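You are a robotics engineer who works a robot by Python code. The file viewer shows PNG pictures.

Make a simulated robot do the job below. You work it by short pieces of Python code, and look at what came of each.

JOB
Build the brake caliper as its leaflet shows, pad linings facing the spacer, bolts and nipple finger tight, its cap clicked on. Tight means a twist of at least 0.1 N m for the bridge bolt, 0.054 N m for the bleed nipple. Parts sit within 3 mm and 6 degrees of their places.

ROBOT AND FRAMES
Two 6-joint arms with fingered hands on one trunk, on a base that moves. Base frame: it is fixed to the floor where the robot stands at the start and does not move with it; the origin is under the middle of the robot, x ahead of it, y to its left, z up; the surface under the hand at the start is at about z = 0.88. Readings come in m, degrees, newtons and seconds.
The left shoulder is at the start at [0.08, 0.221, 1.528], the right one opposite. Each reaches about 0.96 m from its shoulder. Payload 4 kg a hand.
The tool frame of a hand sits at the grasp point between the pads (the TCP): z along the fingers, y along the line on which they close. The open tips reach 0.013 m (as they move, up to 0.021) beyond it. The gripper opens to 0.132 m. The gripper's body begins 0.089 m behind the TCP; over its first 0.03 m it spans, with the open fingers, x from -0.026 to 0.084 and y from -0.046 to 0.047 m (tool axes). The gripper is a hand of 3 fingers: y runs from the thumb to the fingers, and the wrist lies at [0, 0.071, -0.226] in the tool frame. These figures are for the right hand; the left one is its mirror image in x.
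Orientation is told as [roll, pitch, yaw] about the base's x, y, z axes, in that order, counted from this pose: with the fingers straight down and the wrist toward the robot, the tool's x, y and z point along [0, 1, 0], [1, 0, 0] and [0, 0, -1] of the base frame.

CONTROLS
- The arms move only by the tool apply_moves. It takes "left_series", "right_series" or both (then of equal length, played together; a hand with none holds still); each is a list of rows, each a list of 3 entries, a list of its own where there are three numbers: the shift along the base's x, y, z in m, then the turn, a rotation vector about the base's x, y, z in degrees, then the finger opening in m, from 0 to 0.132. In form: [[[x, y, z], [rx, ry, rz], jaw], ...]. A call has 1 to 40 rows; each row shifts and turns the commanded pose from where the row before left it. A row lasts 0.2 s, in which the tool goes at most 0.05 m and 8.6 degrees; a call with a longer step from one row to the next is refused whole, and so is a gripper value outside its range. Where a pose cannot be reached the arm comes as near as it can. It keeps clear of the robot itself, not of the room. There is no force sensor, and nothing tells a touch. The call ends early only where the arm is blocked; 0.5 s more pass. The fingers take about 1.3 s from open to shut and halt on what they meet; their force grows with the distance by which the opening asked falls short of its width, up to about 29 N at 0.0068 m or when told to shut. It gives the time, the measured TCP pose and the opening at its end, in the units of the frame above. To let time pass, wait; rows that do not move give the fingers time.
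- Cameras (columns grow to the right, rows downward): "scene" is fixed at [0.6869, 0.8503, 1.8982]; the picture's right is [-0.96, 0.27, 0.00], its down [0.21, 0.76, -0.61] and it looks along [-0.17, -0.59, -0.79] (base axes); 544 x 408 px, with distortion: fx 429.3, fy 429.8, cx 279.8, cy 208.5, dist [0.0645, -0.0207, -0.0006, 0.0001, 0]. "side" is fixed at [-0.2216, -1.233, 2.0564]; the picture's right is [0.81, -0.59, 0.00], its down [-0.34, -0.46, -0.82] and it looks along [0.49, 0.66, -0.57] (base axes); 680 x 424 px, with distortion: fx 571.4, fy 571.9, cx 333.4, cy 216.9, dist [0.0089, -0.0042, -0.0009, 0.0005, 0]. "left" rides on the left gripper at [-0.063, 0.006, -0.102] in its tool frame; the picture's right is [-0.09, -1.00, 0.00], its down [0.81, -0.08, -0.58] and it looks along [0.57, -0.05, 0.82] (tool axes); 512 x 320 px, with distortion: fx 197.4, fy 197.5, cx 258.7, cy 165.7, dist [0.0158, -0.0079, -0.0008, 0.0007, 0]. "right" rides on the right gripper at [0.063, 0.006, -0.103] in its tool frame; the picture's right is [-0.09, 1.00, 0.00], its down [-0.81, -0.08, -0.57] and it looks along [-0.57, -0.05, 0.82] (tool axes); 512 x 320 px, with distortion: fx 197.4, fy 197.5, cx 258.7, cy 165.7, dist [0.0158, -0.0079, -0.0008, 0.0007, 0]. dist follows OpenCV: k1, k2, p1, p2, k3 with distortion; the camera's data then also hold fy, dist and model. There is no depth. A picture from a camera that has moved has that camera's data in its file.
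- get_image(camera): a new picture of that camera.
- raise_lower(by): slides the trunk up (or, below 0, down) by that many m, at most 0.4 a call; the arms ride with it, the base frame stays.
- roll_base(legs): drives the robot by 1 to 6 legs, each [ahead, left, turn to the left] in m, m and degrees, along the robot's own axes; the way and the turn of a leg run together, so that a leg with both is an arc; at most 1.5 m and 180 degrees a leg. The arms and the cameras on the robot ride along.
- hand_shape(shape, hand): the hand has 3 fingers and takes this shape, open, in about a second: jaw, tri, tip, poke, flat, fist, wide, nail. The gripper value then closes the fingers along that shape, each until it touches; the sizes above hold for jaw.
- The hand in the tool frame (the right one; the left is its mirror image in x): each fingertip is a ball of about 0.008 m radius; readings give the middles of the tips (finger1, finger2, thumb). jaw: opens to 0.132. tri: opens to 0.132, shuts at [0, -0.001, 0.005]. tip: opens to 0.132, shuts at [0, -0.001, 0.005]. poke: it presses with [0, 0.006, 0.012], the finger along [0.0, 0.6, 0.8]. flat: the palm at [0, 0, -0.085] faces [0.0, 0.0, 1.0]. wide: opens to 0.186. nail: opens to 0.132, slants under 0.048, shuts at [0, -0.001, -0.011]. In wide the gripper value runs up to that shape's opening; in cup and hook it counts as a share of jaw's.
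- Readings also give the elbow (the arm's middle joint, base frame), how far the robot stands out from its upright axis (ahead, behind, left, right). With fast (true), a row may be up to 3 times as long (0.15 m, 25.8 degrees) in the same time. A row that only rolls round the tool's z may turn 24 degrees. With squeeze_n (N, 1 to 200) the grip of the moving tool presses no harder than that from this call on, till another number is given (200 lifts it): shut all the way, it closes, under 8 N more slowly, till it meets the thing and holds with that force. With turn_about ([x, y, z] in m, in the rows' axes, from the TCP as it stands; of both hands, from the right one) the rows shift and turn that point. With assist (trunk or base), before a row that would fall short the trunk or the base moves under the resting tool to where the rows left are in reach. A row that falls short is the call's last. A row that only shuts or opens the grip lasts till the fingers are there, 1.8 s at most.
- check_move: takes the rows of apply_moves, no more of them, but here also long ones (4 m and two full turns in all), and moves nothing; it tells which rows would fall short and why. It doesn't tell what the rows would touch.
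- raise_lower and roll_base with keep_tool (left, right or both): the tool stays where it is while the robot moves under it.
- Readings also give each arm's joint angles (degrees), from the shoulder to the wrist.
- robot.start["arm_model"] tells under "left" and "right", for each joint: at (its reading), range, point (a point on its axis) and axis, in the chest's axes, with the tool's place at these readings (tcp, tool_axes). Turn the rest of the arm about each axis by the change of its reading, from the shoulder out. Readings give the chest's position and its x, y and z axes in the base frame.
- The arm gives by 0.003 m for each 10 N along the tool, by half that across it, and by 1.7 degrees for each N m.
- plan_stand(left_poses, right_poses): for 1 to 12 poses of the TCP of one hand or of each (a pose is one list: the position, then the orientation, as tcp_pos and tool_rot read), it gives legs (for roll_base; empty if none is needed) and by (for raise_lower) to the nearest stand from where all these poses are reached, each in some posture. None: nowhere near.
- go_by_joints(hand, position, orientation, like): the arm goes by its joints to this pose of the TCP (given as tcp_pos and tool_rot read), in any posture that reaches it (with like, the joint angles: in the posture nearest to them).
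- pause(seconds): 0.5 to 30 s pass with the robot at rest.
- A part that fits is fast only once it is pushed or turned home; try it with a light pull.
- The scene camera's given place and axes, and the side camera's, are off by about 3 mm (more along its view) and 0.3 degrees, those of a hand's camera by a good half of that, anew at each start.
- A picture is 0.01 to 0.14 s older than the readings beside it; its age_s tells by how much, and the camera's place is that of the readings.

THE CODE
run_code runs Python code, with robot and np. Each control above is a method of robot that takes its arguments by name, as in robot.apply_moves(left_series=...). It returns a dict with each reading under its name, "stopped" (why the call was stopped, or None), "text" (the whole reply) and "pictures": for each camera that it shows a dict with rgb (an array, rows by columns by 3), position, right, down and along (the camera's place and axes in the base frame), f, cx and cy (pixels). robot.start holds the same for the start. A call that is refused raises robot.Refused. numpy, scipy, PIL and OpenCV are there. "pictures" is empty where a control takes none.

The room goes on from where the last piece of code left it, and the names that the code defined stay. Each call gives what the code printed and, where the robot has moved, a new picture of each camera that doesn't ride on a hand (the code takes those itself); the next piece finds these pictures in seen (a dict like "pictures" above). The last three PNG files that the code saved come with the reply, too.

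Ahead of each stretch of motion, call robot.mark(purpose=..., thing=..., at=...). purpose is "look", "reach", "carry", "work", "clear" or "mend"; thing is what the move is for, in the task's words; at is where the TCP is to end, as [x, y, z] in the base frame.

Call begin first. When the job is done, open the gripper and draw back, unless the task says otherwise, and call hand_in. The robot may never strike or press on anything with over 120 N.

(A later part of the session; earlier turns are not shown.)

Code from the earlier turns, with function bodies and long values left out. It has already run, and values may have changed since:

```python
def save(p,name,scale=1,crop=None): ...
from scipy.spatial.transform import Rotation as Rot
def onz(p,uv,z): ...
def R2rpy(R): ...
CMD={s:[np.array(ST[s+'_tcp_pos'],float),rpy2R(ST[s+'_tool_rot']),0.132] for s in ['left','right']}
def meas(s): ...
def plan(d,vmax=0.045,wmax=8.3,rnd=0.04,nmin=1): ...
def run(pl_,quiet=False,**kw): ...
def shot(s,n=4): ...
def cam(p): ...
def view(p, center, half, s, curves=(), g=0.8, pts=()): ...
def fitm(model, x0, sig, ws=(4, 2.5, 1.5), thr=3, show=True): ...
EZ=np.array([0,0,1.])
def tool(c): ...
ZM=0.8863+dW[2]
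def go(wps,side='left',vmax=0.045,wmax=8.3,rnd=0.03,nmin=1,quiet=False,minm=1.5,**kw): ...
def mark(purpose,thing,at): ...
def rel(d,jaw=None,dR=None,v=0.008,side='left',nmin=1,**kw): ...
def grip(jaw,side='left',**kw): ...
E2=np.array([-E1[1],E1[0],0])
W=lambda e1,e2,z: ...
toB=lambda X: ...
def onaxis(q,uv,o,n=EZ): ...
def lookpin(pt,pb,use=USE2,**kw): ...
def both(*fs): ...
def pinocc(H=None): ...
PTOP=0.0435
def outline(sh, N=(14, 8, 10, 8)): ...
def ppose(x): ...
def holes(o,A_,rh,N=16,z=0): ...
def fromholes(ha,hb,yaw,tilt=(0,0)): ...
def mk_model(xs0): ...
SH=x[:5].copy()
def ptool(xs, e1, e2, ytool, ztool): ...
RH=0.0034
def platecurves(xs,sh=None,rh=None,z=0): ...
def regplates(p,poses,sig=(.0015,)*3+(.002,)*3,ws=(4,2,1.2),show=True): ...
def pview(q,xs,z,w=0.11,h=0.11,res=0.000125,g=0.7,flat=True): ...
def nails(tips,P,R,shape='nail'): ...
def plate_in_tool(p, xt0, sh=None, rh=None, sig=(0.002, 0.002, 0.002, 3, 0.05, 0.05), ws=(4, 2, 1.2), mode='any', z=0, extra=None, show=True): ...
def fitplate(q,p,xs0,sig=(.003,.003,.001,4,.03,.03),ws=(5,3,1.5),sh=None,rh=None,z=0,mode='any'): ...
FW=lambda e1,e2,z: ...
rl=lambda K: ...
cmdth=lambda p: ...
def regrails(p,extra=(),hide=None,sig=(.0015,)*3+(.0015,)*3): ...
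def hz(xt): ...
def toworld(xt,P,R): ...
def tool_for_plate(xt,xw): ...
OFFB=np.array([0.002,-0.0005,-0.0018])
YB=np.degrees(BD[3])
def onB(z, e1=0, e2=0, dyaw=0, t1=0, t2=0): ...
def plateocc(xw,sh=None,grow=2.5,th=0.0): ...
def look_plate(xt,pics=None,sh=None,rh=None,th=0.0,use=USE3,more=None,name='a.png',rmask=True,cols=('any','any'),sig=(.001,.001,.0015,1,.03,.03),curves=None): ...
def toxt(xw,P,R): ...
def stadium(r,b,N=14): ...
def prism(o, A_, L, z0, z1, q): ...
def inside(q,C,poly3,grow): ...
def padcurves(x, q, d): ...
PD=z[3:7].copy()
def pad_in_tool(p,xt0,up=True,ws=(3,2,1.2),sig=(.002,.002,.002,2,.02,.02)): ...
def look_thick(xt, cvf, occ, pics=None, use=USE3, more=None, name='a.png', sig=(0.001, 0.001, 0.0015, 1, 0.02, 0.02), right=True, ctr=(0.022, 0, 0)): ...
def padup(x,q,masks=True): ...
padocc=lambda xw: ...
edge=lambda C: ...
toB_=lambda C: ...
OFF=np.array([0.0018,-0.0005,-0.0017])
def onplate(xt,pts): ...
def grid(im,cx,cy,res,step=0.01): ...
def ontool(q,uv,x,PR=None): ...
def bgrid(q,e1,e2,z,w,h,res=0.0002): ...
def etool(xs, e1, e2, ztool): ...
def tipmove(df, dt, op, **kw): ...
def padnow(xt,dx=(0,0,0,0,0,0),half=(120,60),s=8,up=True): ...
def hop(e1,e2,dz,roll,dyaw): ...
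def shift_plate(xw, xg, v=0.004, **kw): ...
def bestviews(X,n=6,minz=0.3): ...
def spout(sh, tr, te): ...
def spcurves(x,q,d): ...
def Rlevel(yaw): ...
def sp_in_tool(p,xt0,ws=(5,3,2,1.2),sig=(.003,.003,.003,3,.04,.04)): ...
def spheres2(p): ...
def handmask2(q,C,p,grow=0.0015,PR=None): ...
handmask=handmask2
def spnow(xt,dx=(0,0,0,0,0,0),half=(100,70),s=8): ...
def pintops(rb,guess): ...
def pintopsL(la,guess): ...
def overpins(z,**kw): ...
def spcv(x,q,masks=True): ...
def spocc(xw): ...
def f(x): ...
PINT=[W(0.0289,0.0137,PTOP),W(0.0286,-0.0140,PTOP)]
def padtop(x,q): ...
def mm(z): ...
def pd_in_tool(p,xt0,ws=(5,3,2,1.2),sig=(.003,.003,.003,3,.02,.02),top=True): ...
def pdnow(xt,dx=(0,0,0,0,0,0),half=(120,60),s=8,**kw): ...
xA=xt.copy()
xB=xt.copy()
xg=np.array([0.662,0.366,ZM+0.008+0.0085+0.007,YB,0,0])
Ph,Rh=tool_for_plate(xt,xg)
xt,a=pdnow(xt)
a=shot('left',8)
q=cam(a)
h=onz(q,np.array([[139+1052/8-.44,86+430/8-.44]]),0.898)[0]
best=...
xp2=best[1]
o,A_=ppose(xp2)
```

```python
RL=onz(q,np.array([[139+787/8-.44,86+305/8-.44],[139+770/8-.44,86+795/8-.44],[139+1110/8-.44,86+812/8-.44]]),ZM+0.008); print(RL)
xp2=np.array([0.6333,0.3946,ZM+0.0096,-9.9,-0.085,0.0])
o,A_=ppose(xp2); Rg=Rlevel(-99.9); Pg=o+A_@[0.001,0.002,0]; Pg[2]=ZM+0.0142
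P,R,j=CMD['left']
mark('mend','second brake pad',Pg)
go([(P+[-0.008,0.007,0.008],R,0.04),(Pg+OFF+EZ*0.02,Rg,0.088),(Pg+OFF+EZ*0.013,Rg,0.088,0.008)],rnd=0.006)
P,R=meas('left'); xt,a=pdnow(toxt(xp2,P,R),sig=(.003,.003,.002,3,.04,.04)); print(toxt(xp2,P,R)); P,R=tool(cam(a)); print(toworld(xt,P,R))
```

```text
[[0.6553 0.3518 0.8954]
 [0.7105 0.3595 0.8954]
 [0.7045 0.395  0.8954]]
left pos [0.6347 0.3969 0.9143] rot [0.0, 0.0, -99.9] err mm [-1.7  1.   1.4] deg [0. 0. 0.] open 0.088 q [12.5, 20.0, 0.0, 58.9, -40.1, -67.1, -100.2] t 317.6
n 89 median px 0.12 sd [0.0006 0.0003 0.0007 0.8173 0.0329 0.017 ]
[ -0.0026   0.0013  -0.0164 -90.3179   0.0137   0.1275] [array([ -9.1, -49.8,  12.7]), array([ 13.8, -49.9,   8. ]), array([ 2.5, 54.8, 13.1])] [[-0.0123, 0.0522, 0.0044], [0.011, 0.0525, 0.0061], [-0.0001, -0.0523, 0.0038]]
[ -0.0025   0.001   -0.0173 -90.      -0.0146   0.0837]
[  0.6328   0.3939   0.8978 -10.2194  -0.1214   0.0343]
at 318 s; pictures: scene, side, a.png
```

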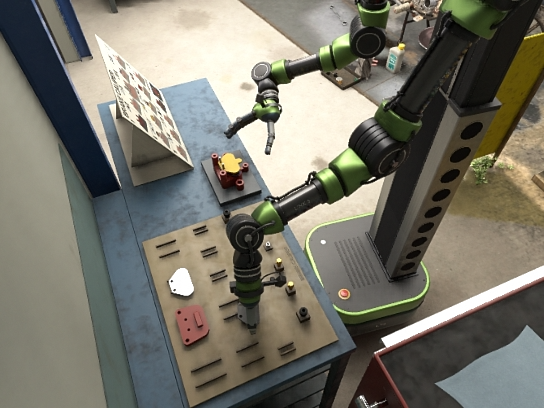

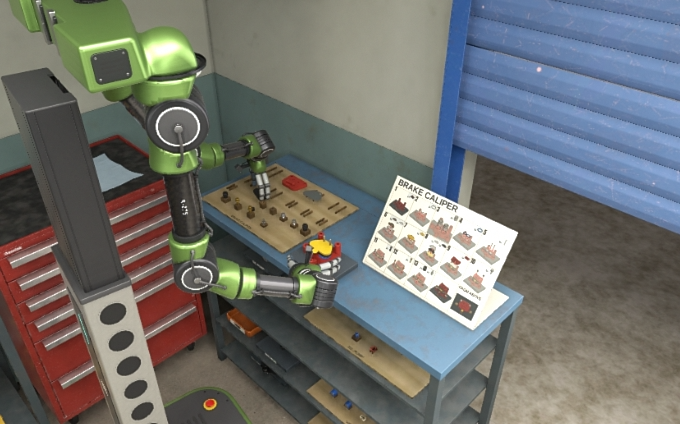

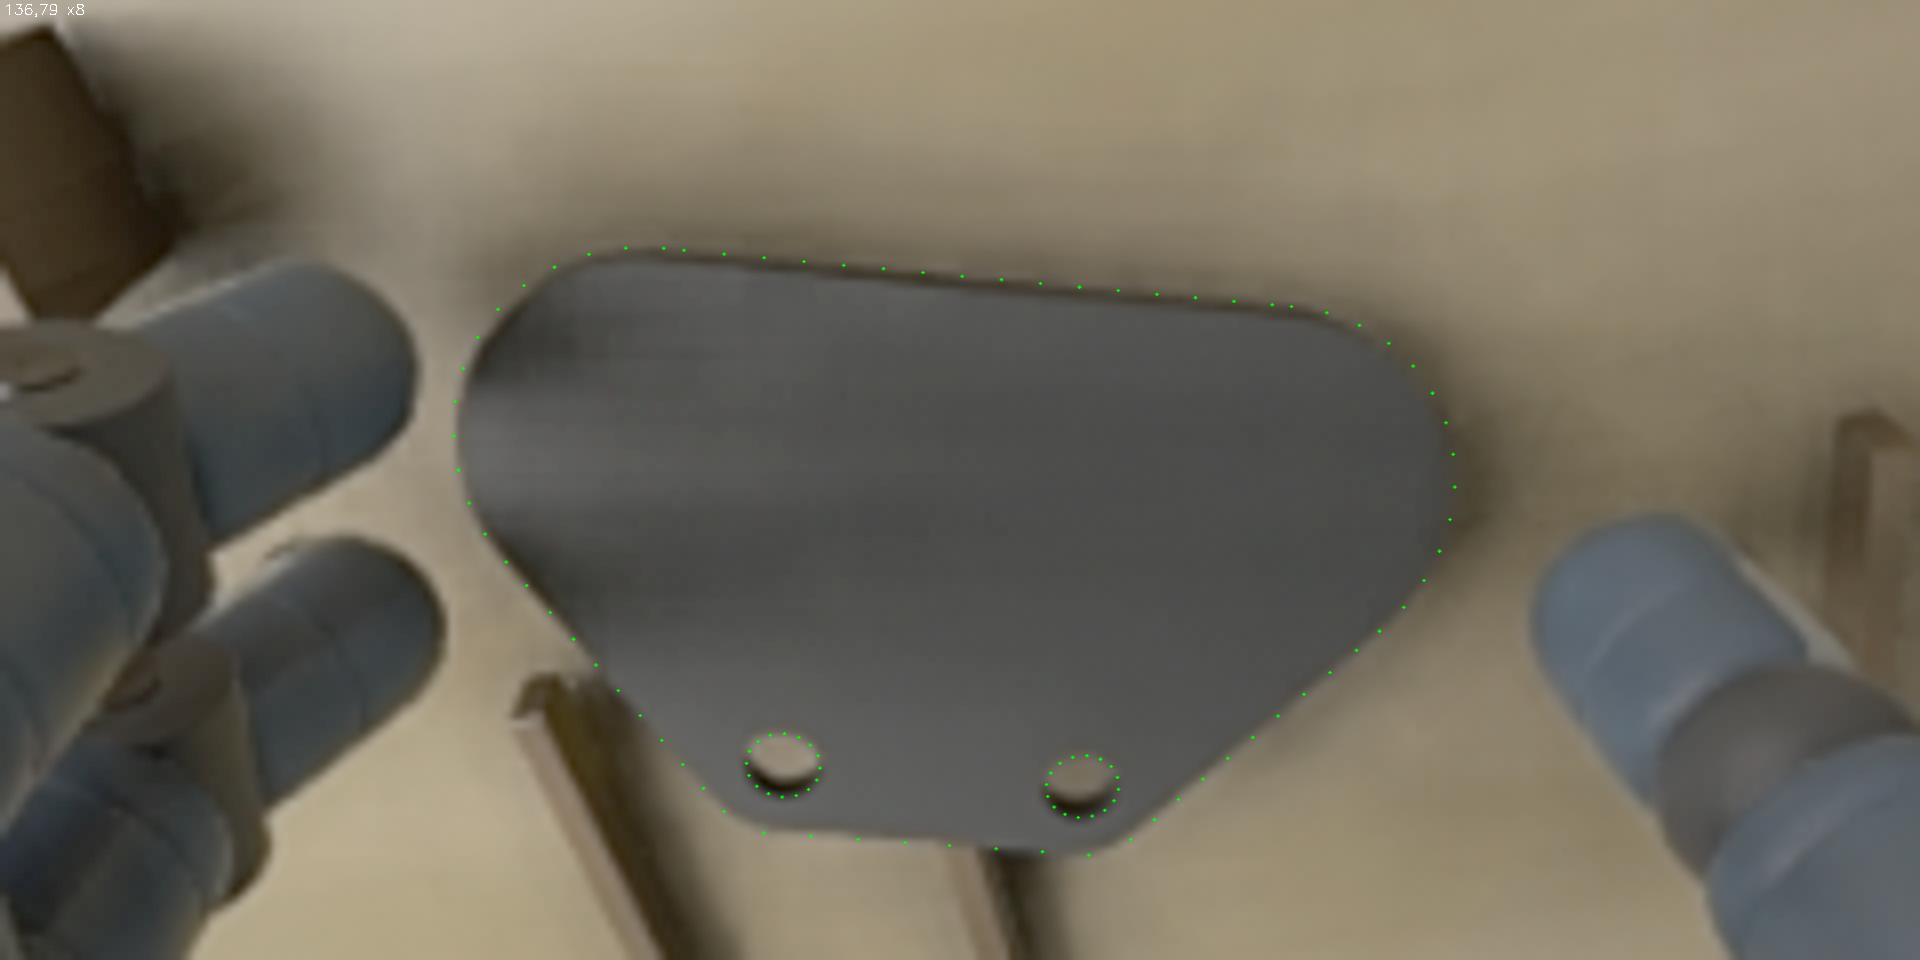

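```python
xt,t=pd_in_tool(a,xt*[1,1,1,1,1,0.7],top=False,sig=(.003,.003,.002,3,.02,.02)); print(xt)
rel([0,0,-0.0128],v=0.007)
grip(0.0,squeeze_n=6)
xt,a=pdnow(xt,(0,0,0.0127,0,0,0),top=False)
```

```text
n 65 median px 0.11 sd [0.0006 0.0007 0.0007 1.0341 0.0312 0.0225]
[ -0.0026   0.0005  -0.0167 -90.6231   0.0137   0.1006]
left pos [0.6339 0.3956 0.9027] rot [0.0, -0.1, -99.9] err mm [-2.5 -0.3  2.6] deg [-0.1  0.   0. ] open 0.088 q [12.5, 20.9, 0.0, 55.5, -40.8, -65.2, -98.4] t 318.3
opening 0.0752 [[-0.0114, 0.0478, 0.005], [0.0116, 0.0477, 0.0042], [0.0001, -0.0447, 0.0039]] [0.6339, 0.3955, 0.9025] t 319.6
n 61 median px 0.10 sd [0.0006 0.0006 0.0006 1.0741 0.0284 0.0208]
[ -0.0031   0.0008  -0.0048 -90.3978   0.0095   0.104 ] [array([-10.3, -44.7,   0.4]), array([ 12.7, -44.5,  -1.1]), array([ 0.6, 47.8,  1.2])] [[-0.0114, 0.0478, 0.005], [0.0116, 0.0477, 0.0042], [0.0001, -0.0447, 0.0039]]
at 320 s; pictures: scene, side, a.png
```

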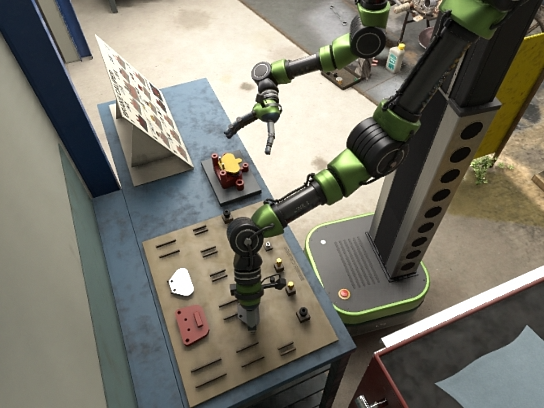

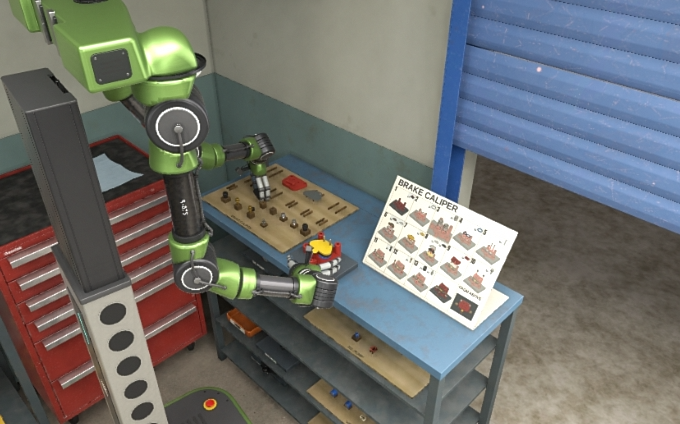

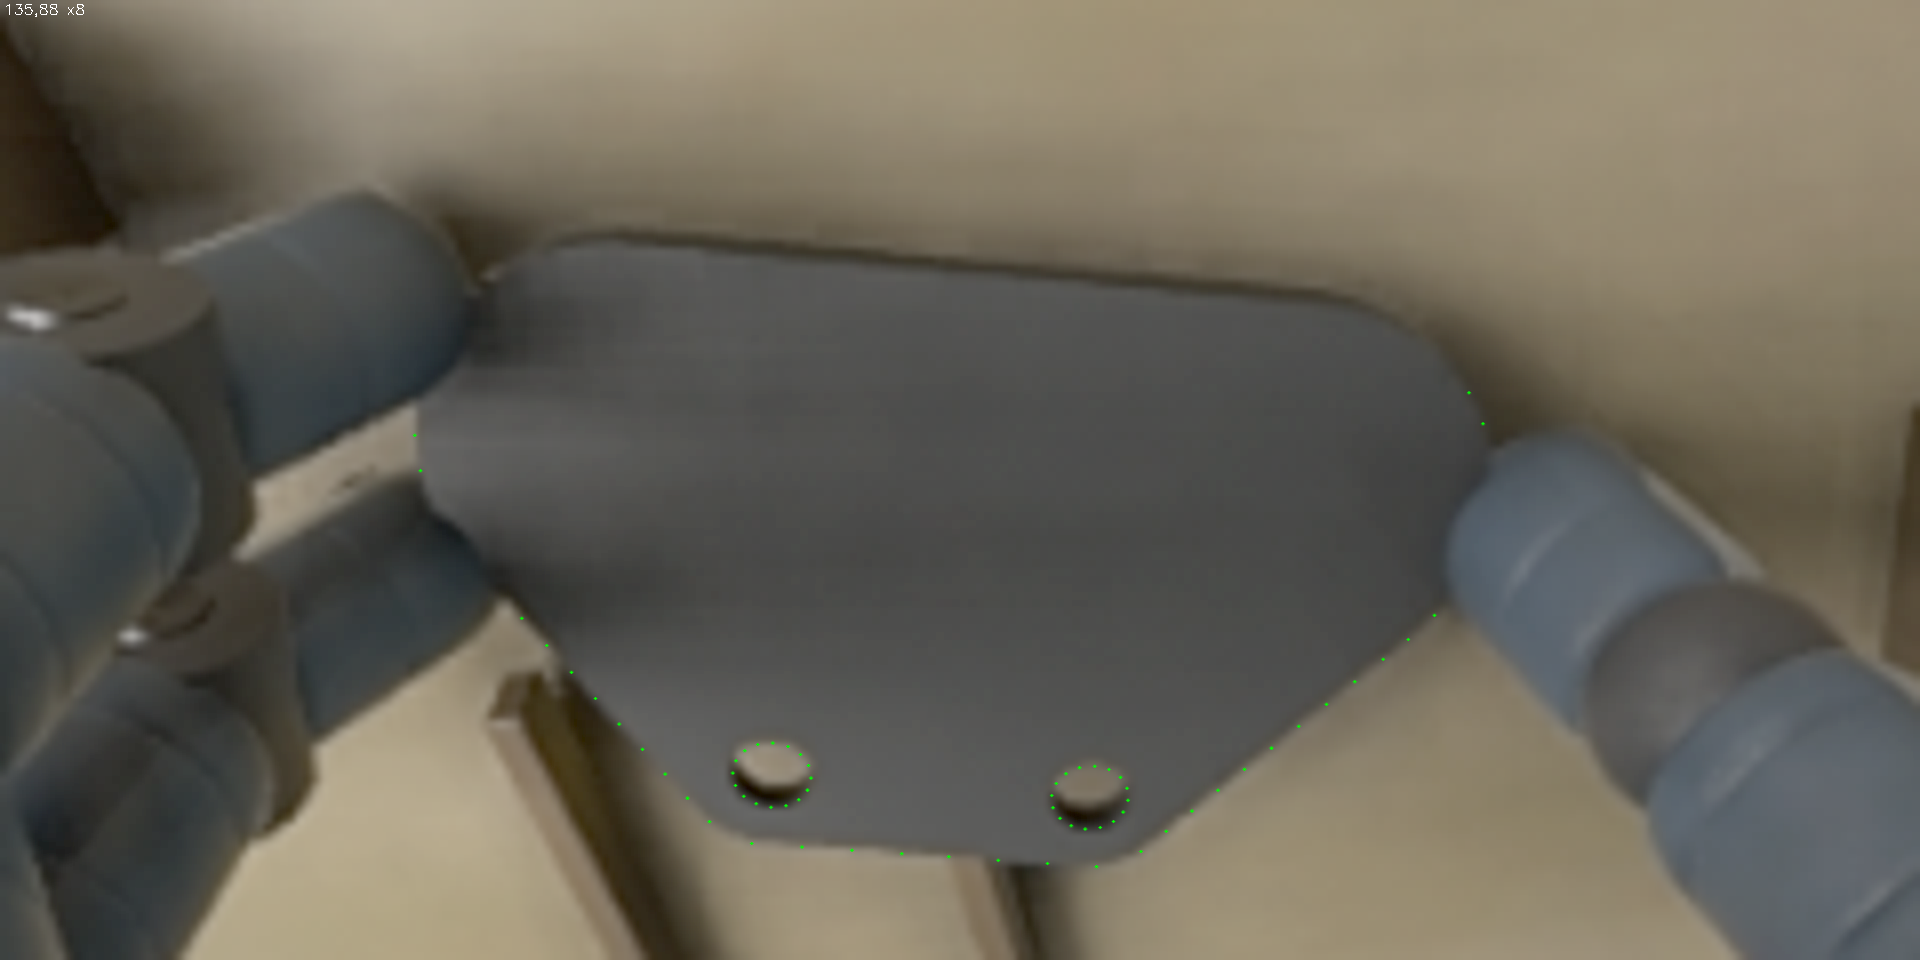

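```python
P,R,j=CMD['left']; Pm,Rm=meas('left'); xw=toworld(xt,Pm,Rm); o=xw[:3]
dR=Rot.from_euler('z',6,degrees=True).as_matrix(); o2=np.array([0.672,0.3723,o[2]]); P2=o2+dR@(P-o)
wps=[(P+[0,0,0.0125],R,0.0,0.009),(P2+[0,0,0.0125],dR@R,0.0,0.02),(np.r_[P2[:2],ZM+0.0165+0.003-0.0018-0.0012],dR@R,0.0,0.006)]
mark('mend','second brake pad',wps[-1][0])
pp=plan({'left':wps},rnd=0.004); print([(p_[0]*1e3).round(1) for p_ in pp['left']]); run(pp)
xt,a=pdnow(xt*[1,1,1,1,0,0],(0,0,0.001,0,0,0),top=False,sig=(.003,.003,.003,3,.04,.04))
```

```text
[array([636.4, 395.9, 902.9]), array([636.4, 395.9, 909.2]), array([648.3, 389.8, 912.6]), array([664.6, 381.5, 912.6]), array([675.3, 376.1, 910. ]), array([675.4, 376. , 905.8]), array([675.4, 376. , 903.9])]
left pos [0.6746 0.3771 0.9075] rot [0.3, -0.1, -93.8] err mm [-0.8  1.1  3.6] deg [-0.1 -0.3  0.1] open 0.0749 q [9.2, 30.2, 0.0, 41.4, -42.5, -67.3, -87.3] t 321.3
n 62 median px 0.09 sd [0.0007 0.0007 0.0007 1.3115 0.0295 0.0198]
[ -0.0033   0.0004  -0.0037 -90.1794  -0.003   -0.0064] [array([-10.9, -44.5,  -1.2]), array([ 12.6, -44.3,  -1.1]), array([ 0.3, 48. , -0.3])] [[-0.0114, 0.0478, 0.005], [0.0121, 0.0477, 0.0051], [0.0001, -0.0447, 0.0039]]
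at 321 s; pictures: scene, side, a.png
```

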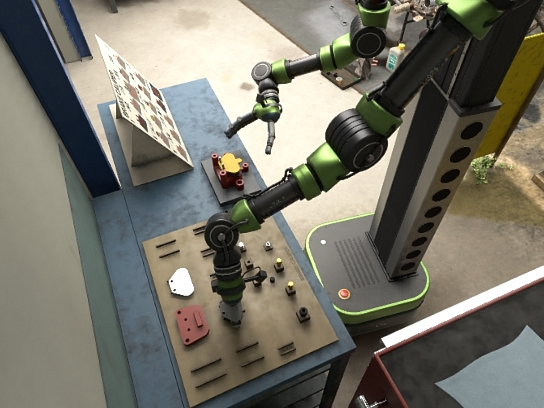

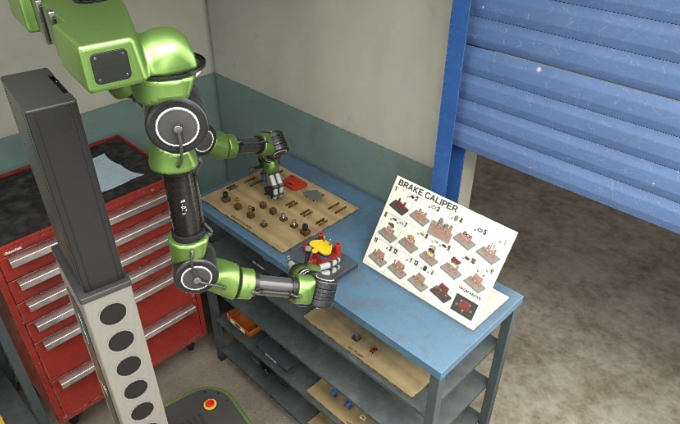

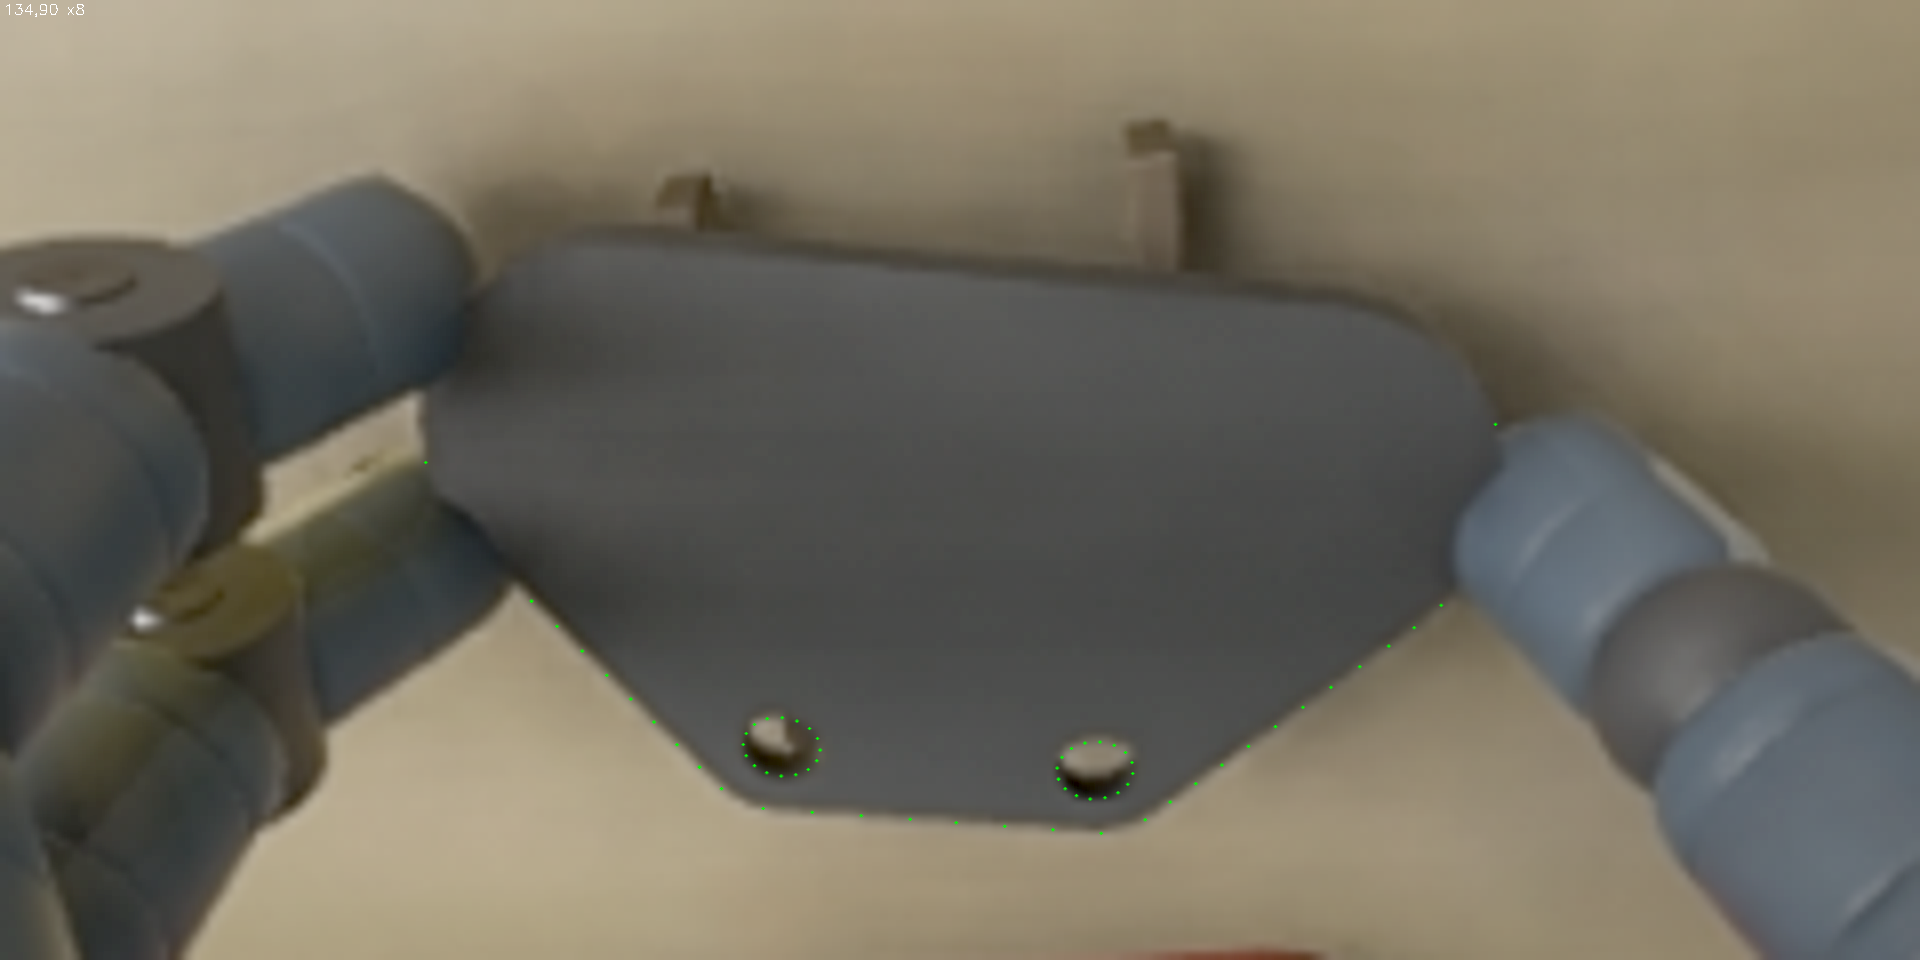

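```python
rel([0,0,-0.0016])
grip(0.0,squeeze_n=12)
xt,a=pdnow(xt,(0,0,0.001,0,0,0),top=False); xA=xt.copy()
mark('carry','second brake pad',W(0,0.003,0.033))
rel([0,0,0.014],dR=[0,0,6],v=0.006)
xt,a=pdnow(xt,top=False); print('slip',xt-xA)
```

```text
left pos [0.6755 0.3773 0.9064] rot [0.3, -0.1, -93.9] err mm [0.1 1.3 4.1] deg [-0.1 -0.3  0. ] open 0.0752 q [9.2, 30.7, 0.0, 40.3, -42.7, -66.9, -86.9] t 321.9
opening 0.0738 [[-0.0114, 0.0478, 0.005], [0.0121, 0.0457, 0.0052], [0.0001, -0.0447, 0.0039]] [0.675, 0.3752, 0.9063] t 322.5
n 61 median px 0.09 sd [0.0005 0.0006 0.0005 1.0281 0.0226 0.0184]
[ -0.0034   0.0011  -0.0013 -89.8372  -0.008   -0.0033] [array([-10.5, -44.4,  -3.4]), array([ 13. , -42.4,  -3.5]), array([ 1.3, 48. , -3. ])] [[-0.0114, 0.0478, 0.005], [0.0121, 0.0457, 0.0052], [0.0001, -0.0447, 0.0039]]
left pos [0.6733 0.3772 0.917 ] rot [0.3, -0.2, -88.0] err mm [-2.1  1.2  0.7] deg [-0.2 -0.3 -0.1] open 0.0742 q [9.1, 30.8, 0.0, 42.2, -41.8, -72.3, -84.0] t 323.7
n 59 median px 0.10 sd [0.0007 0.0007 0.0008 1.3596 0.0276 0.0205]
[ -0.0034   0.001   -0.0022 -89.9111  -0.0081  -0.0009] [array([-10.4, -44.4,  -2.4]), array([ 13.1, -42.3,  -2.6]), array([ 1.1, 46.4, -2.3])] [[-0.0114, 0.0478, 0.005], [0.0121, 0.0457, 0.0052], [0.0, -0.043, 0.0042]]
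slip [-0.     -0.     -0.0009 -0.0739 -0.0001  0.0024]
at 324 s; pictures: scene, side, a.png
```

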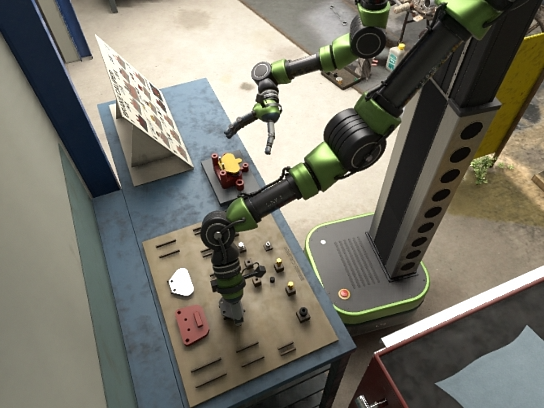

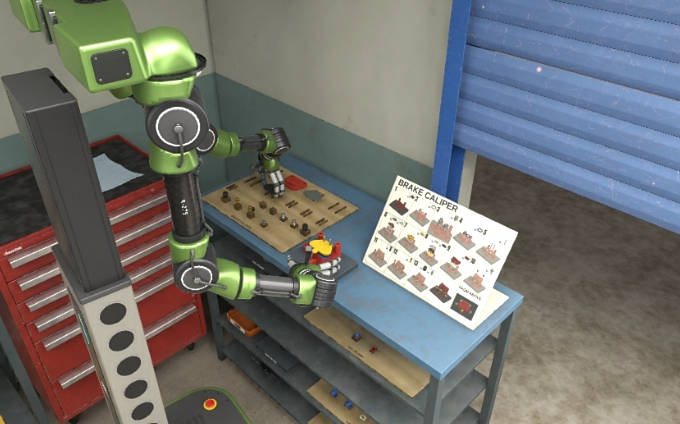

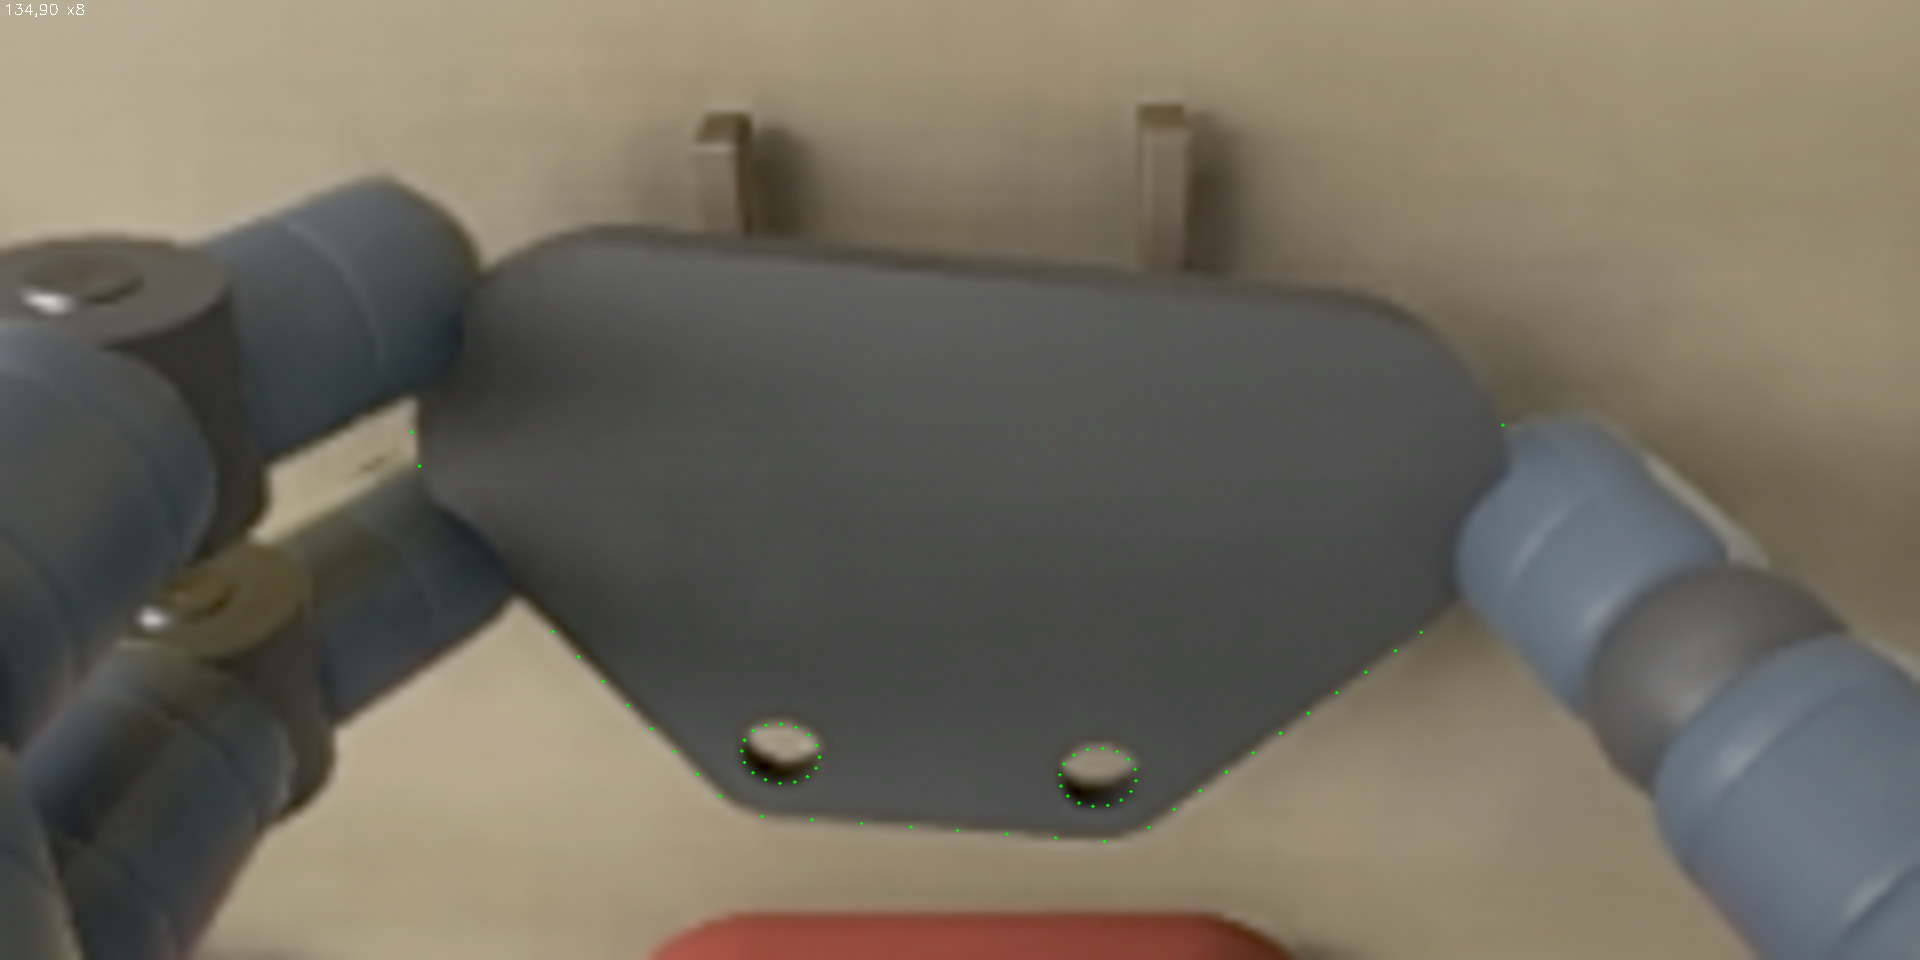

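```python
xB=xt.copy()
xg=np.array([0.683,0.255,ZM+0.008+0.0085+0.014,YB,0,0]); Ph,Rh=tool_for_plate(xt*[1,1,1,1,0,0],xg)
go([(Ph+OFF,Rh,0.0,0.03)])
xt,a=pdnow(xt,top=False); print('slip',xt-xB)
```

```text
left pos [0.6837 0.2578 0.918 ] rot [0.0, -0.2, -81.6] err mm [-1.6 -0.2 -0.4] deg [-0.2 -0.   0.1] open 0.0742 q [-3.4, 34.3, 0.0, 36.5, -39.3, -82.4, -68.8] t 325.3
n 58 median px 0.10 sd [0.0006 0.0006 0.0007 1.1971 0.0256 0.0191]
[ -0.0035   0.0009  -0.0023 -89.6758  -0.0117  -0.0022] [array([-10.7, -44.2,  -2.2]), array([ 12.8, -42.3,  -2.4]), array([ 1.2, 46.5, -2.4])] [[-0.0114, 0.0478, 0.005], [0.0121, 0.0457, 0.0052], [0.0, -0.043, 0.0042]]
slip [-0.0001 -0.0001 -0.0001  0.2353 -0.0037 -0.0013]
at 325 s; pictures: scene, side, a.png
```

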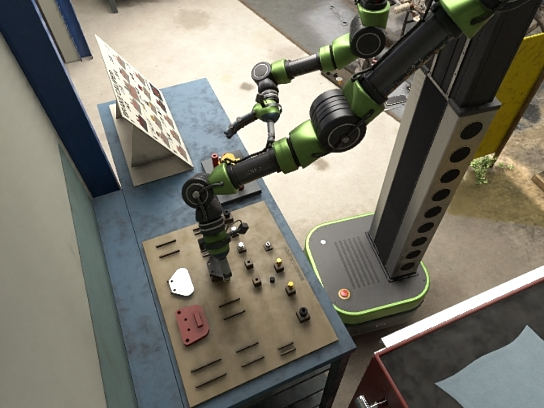

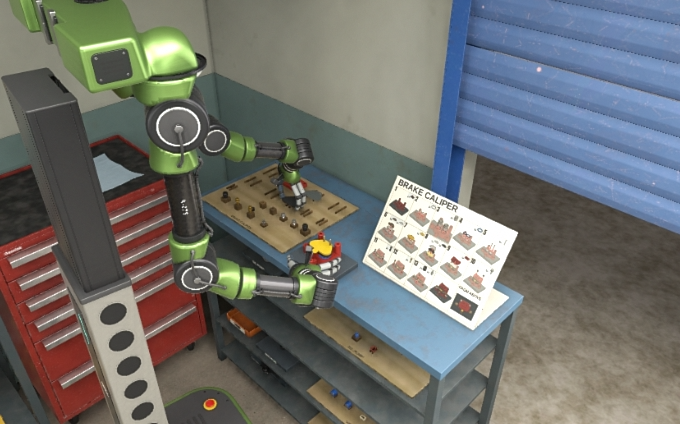

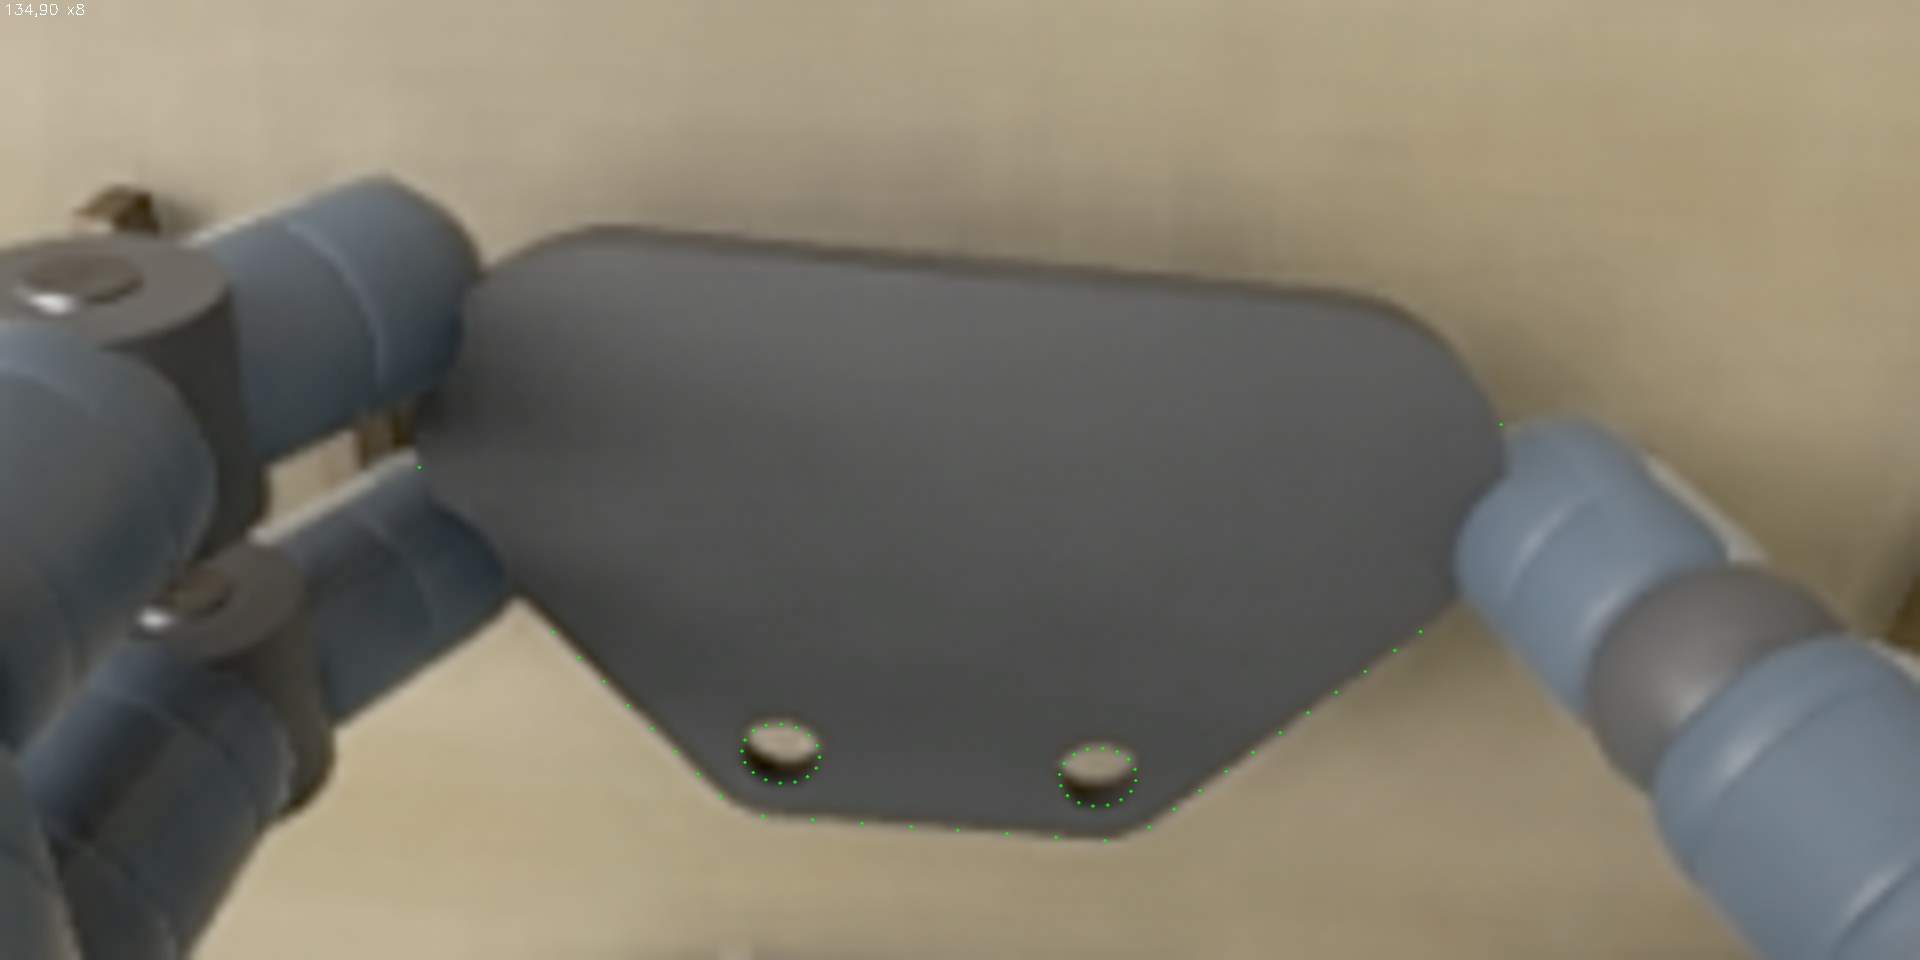

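```python
xt=np.array([-0.0034,0.001,-0.0022,-89.85,-0.005,-0.002]); xA=xt.copy()
xh=overpins(PTOP+0.0036+0.005); Ph,Rh=tool_for_plate(xt*[1,1,1,1,0,0],xh); print(Ph,R2rpy(Rh))
P,R,j=CMD['left']
go([(P+[-0.008,-0.02,0.035],Rh,0.0,0.025),(Ph+OFFB+E2*0.11+EZ*0.005,Rh,0.0,0.04),(Ph+OFFB+EZ*0.004+E2*0.012,Rh,0.0,0.028),(Ph+OFFB,Rh,0.0,0.008)],rnd=0.025)
xt,a=pdnow(xt,top=False); print('slip',xt-xA)
def pdcv(x,q,masks=True):
    o,A_=ppose(x); L=outline(SH); S,near=prism(o,A_,L,-PD[0],0,q); Cs=[o+L@A_.T,*holes(o,A_,RH),S]
    return Cs,([~near,np.ones(16,bool),np.ones(16,bool),near] if masks else None)
pdocc=lambda xw: plateocc(xw,th=0.0085)
xw,P,R,la,rb=look_thick(xt,pdcv,pdocc,pics=(a,shot('right',8)),name='b.png',ctr=(0.012,0,0)); print([toB(c)*1e3 for c in PINT])
```

```text
[ 0.5882 -0.06    0.9839] [  0.       0.     -82.3779]
left pos [ 0.5886 -0.0601  0.9838] rot [0.1, -0.1, -82.2] err mm [-1.6  0.4  1.7] deg [-0.1 -0.1  0.2] open 0.0741 q [-37.5, 33.7, 0.0, 48.8, -29.0, -110.6, -48.1] t 329.3
n 59 median px 0.13 sd [0.0006 0.0006 0.0006 1.1292 0.0248 0.02  ]
[ -0.0033   0.0007  -0.0026 -90.1492   0.      -0.0013] [array([-10.6, -44.6,  -2.4]), array([ 12.9, -42.4,  -2.6]), array([ 0.6, 46.3, -1.6])] [[-0.0114, 0.0478, 0.005], [0.0121, 0.0457, 0.0052], [0.0, -0.043, 0.0042]]
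slip [ 0.0001 -0.0003 -0.0004 -0.2992  0.005   0.0007]
n 161 median px 0.19 sd [0.0002 0.0003 0.0002 0.4937 0.0048 0.0069]
holes [array([28.2219, 14.6936, 51.5403]), array([ 27.9435, -13.3048,  51.4398])] yaw -0.57 tilt [ 0.0072 -0.0037  1.    ] pred [28.2852  0.681  50.9553] -0.76 corr [ 2.0198 -0.5663  0.1555  1.1047 -0.2367 -0.6844] [ 0.5319  0.3942 -0.7338  0.9116  0.0668  1.4007]
[array([28.9, 13.7, 43.5]), array([ 28.6, -14. ,  43.5])]
at 329 s; pictures: scene, side, a.png, b.png
```

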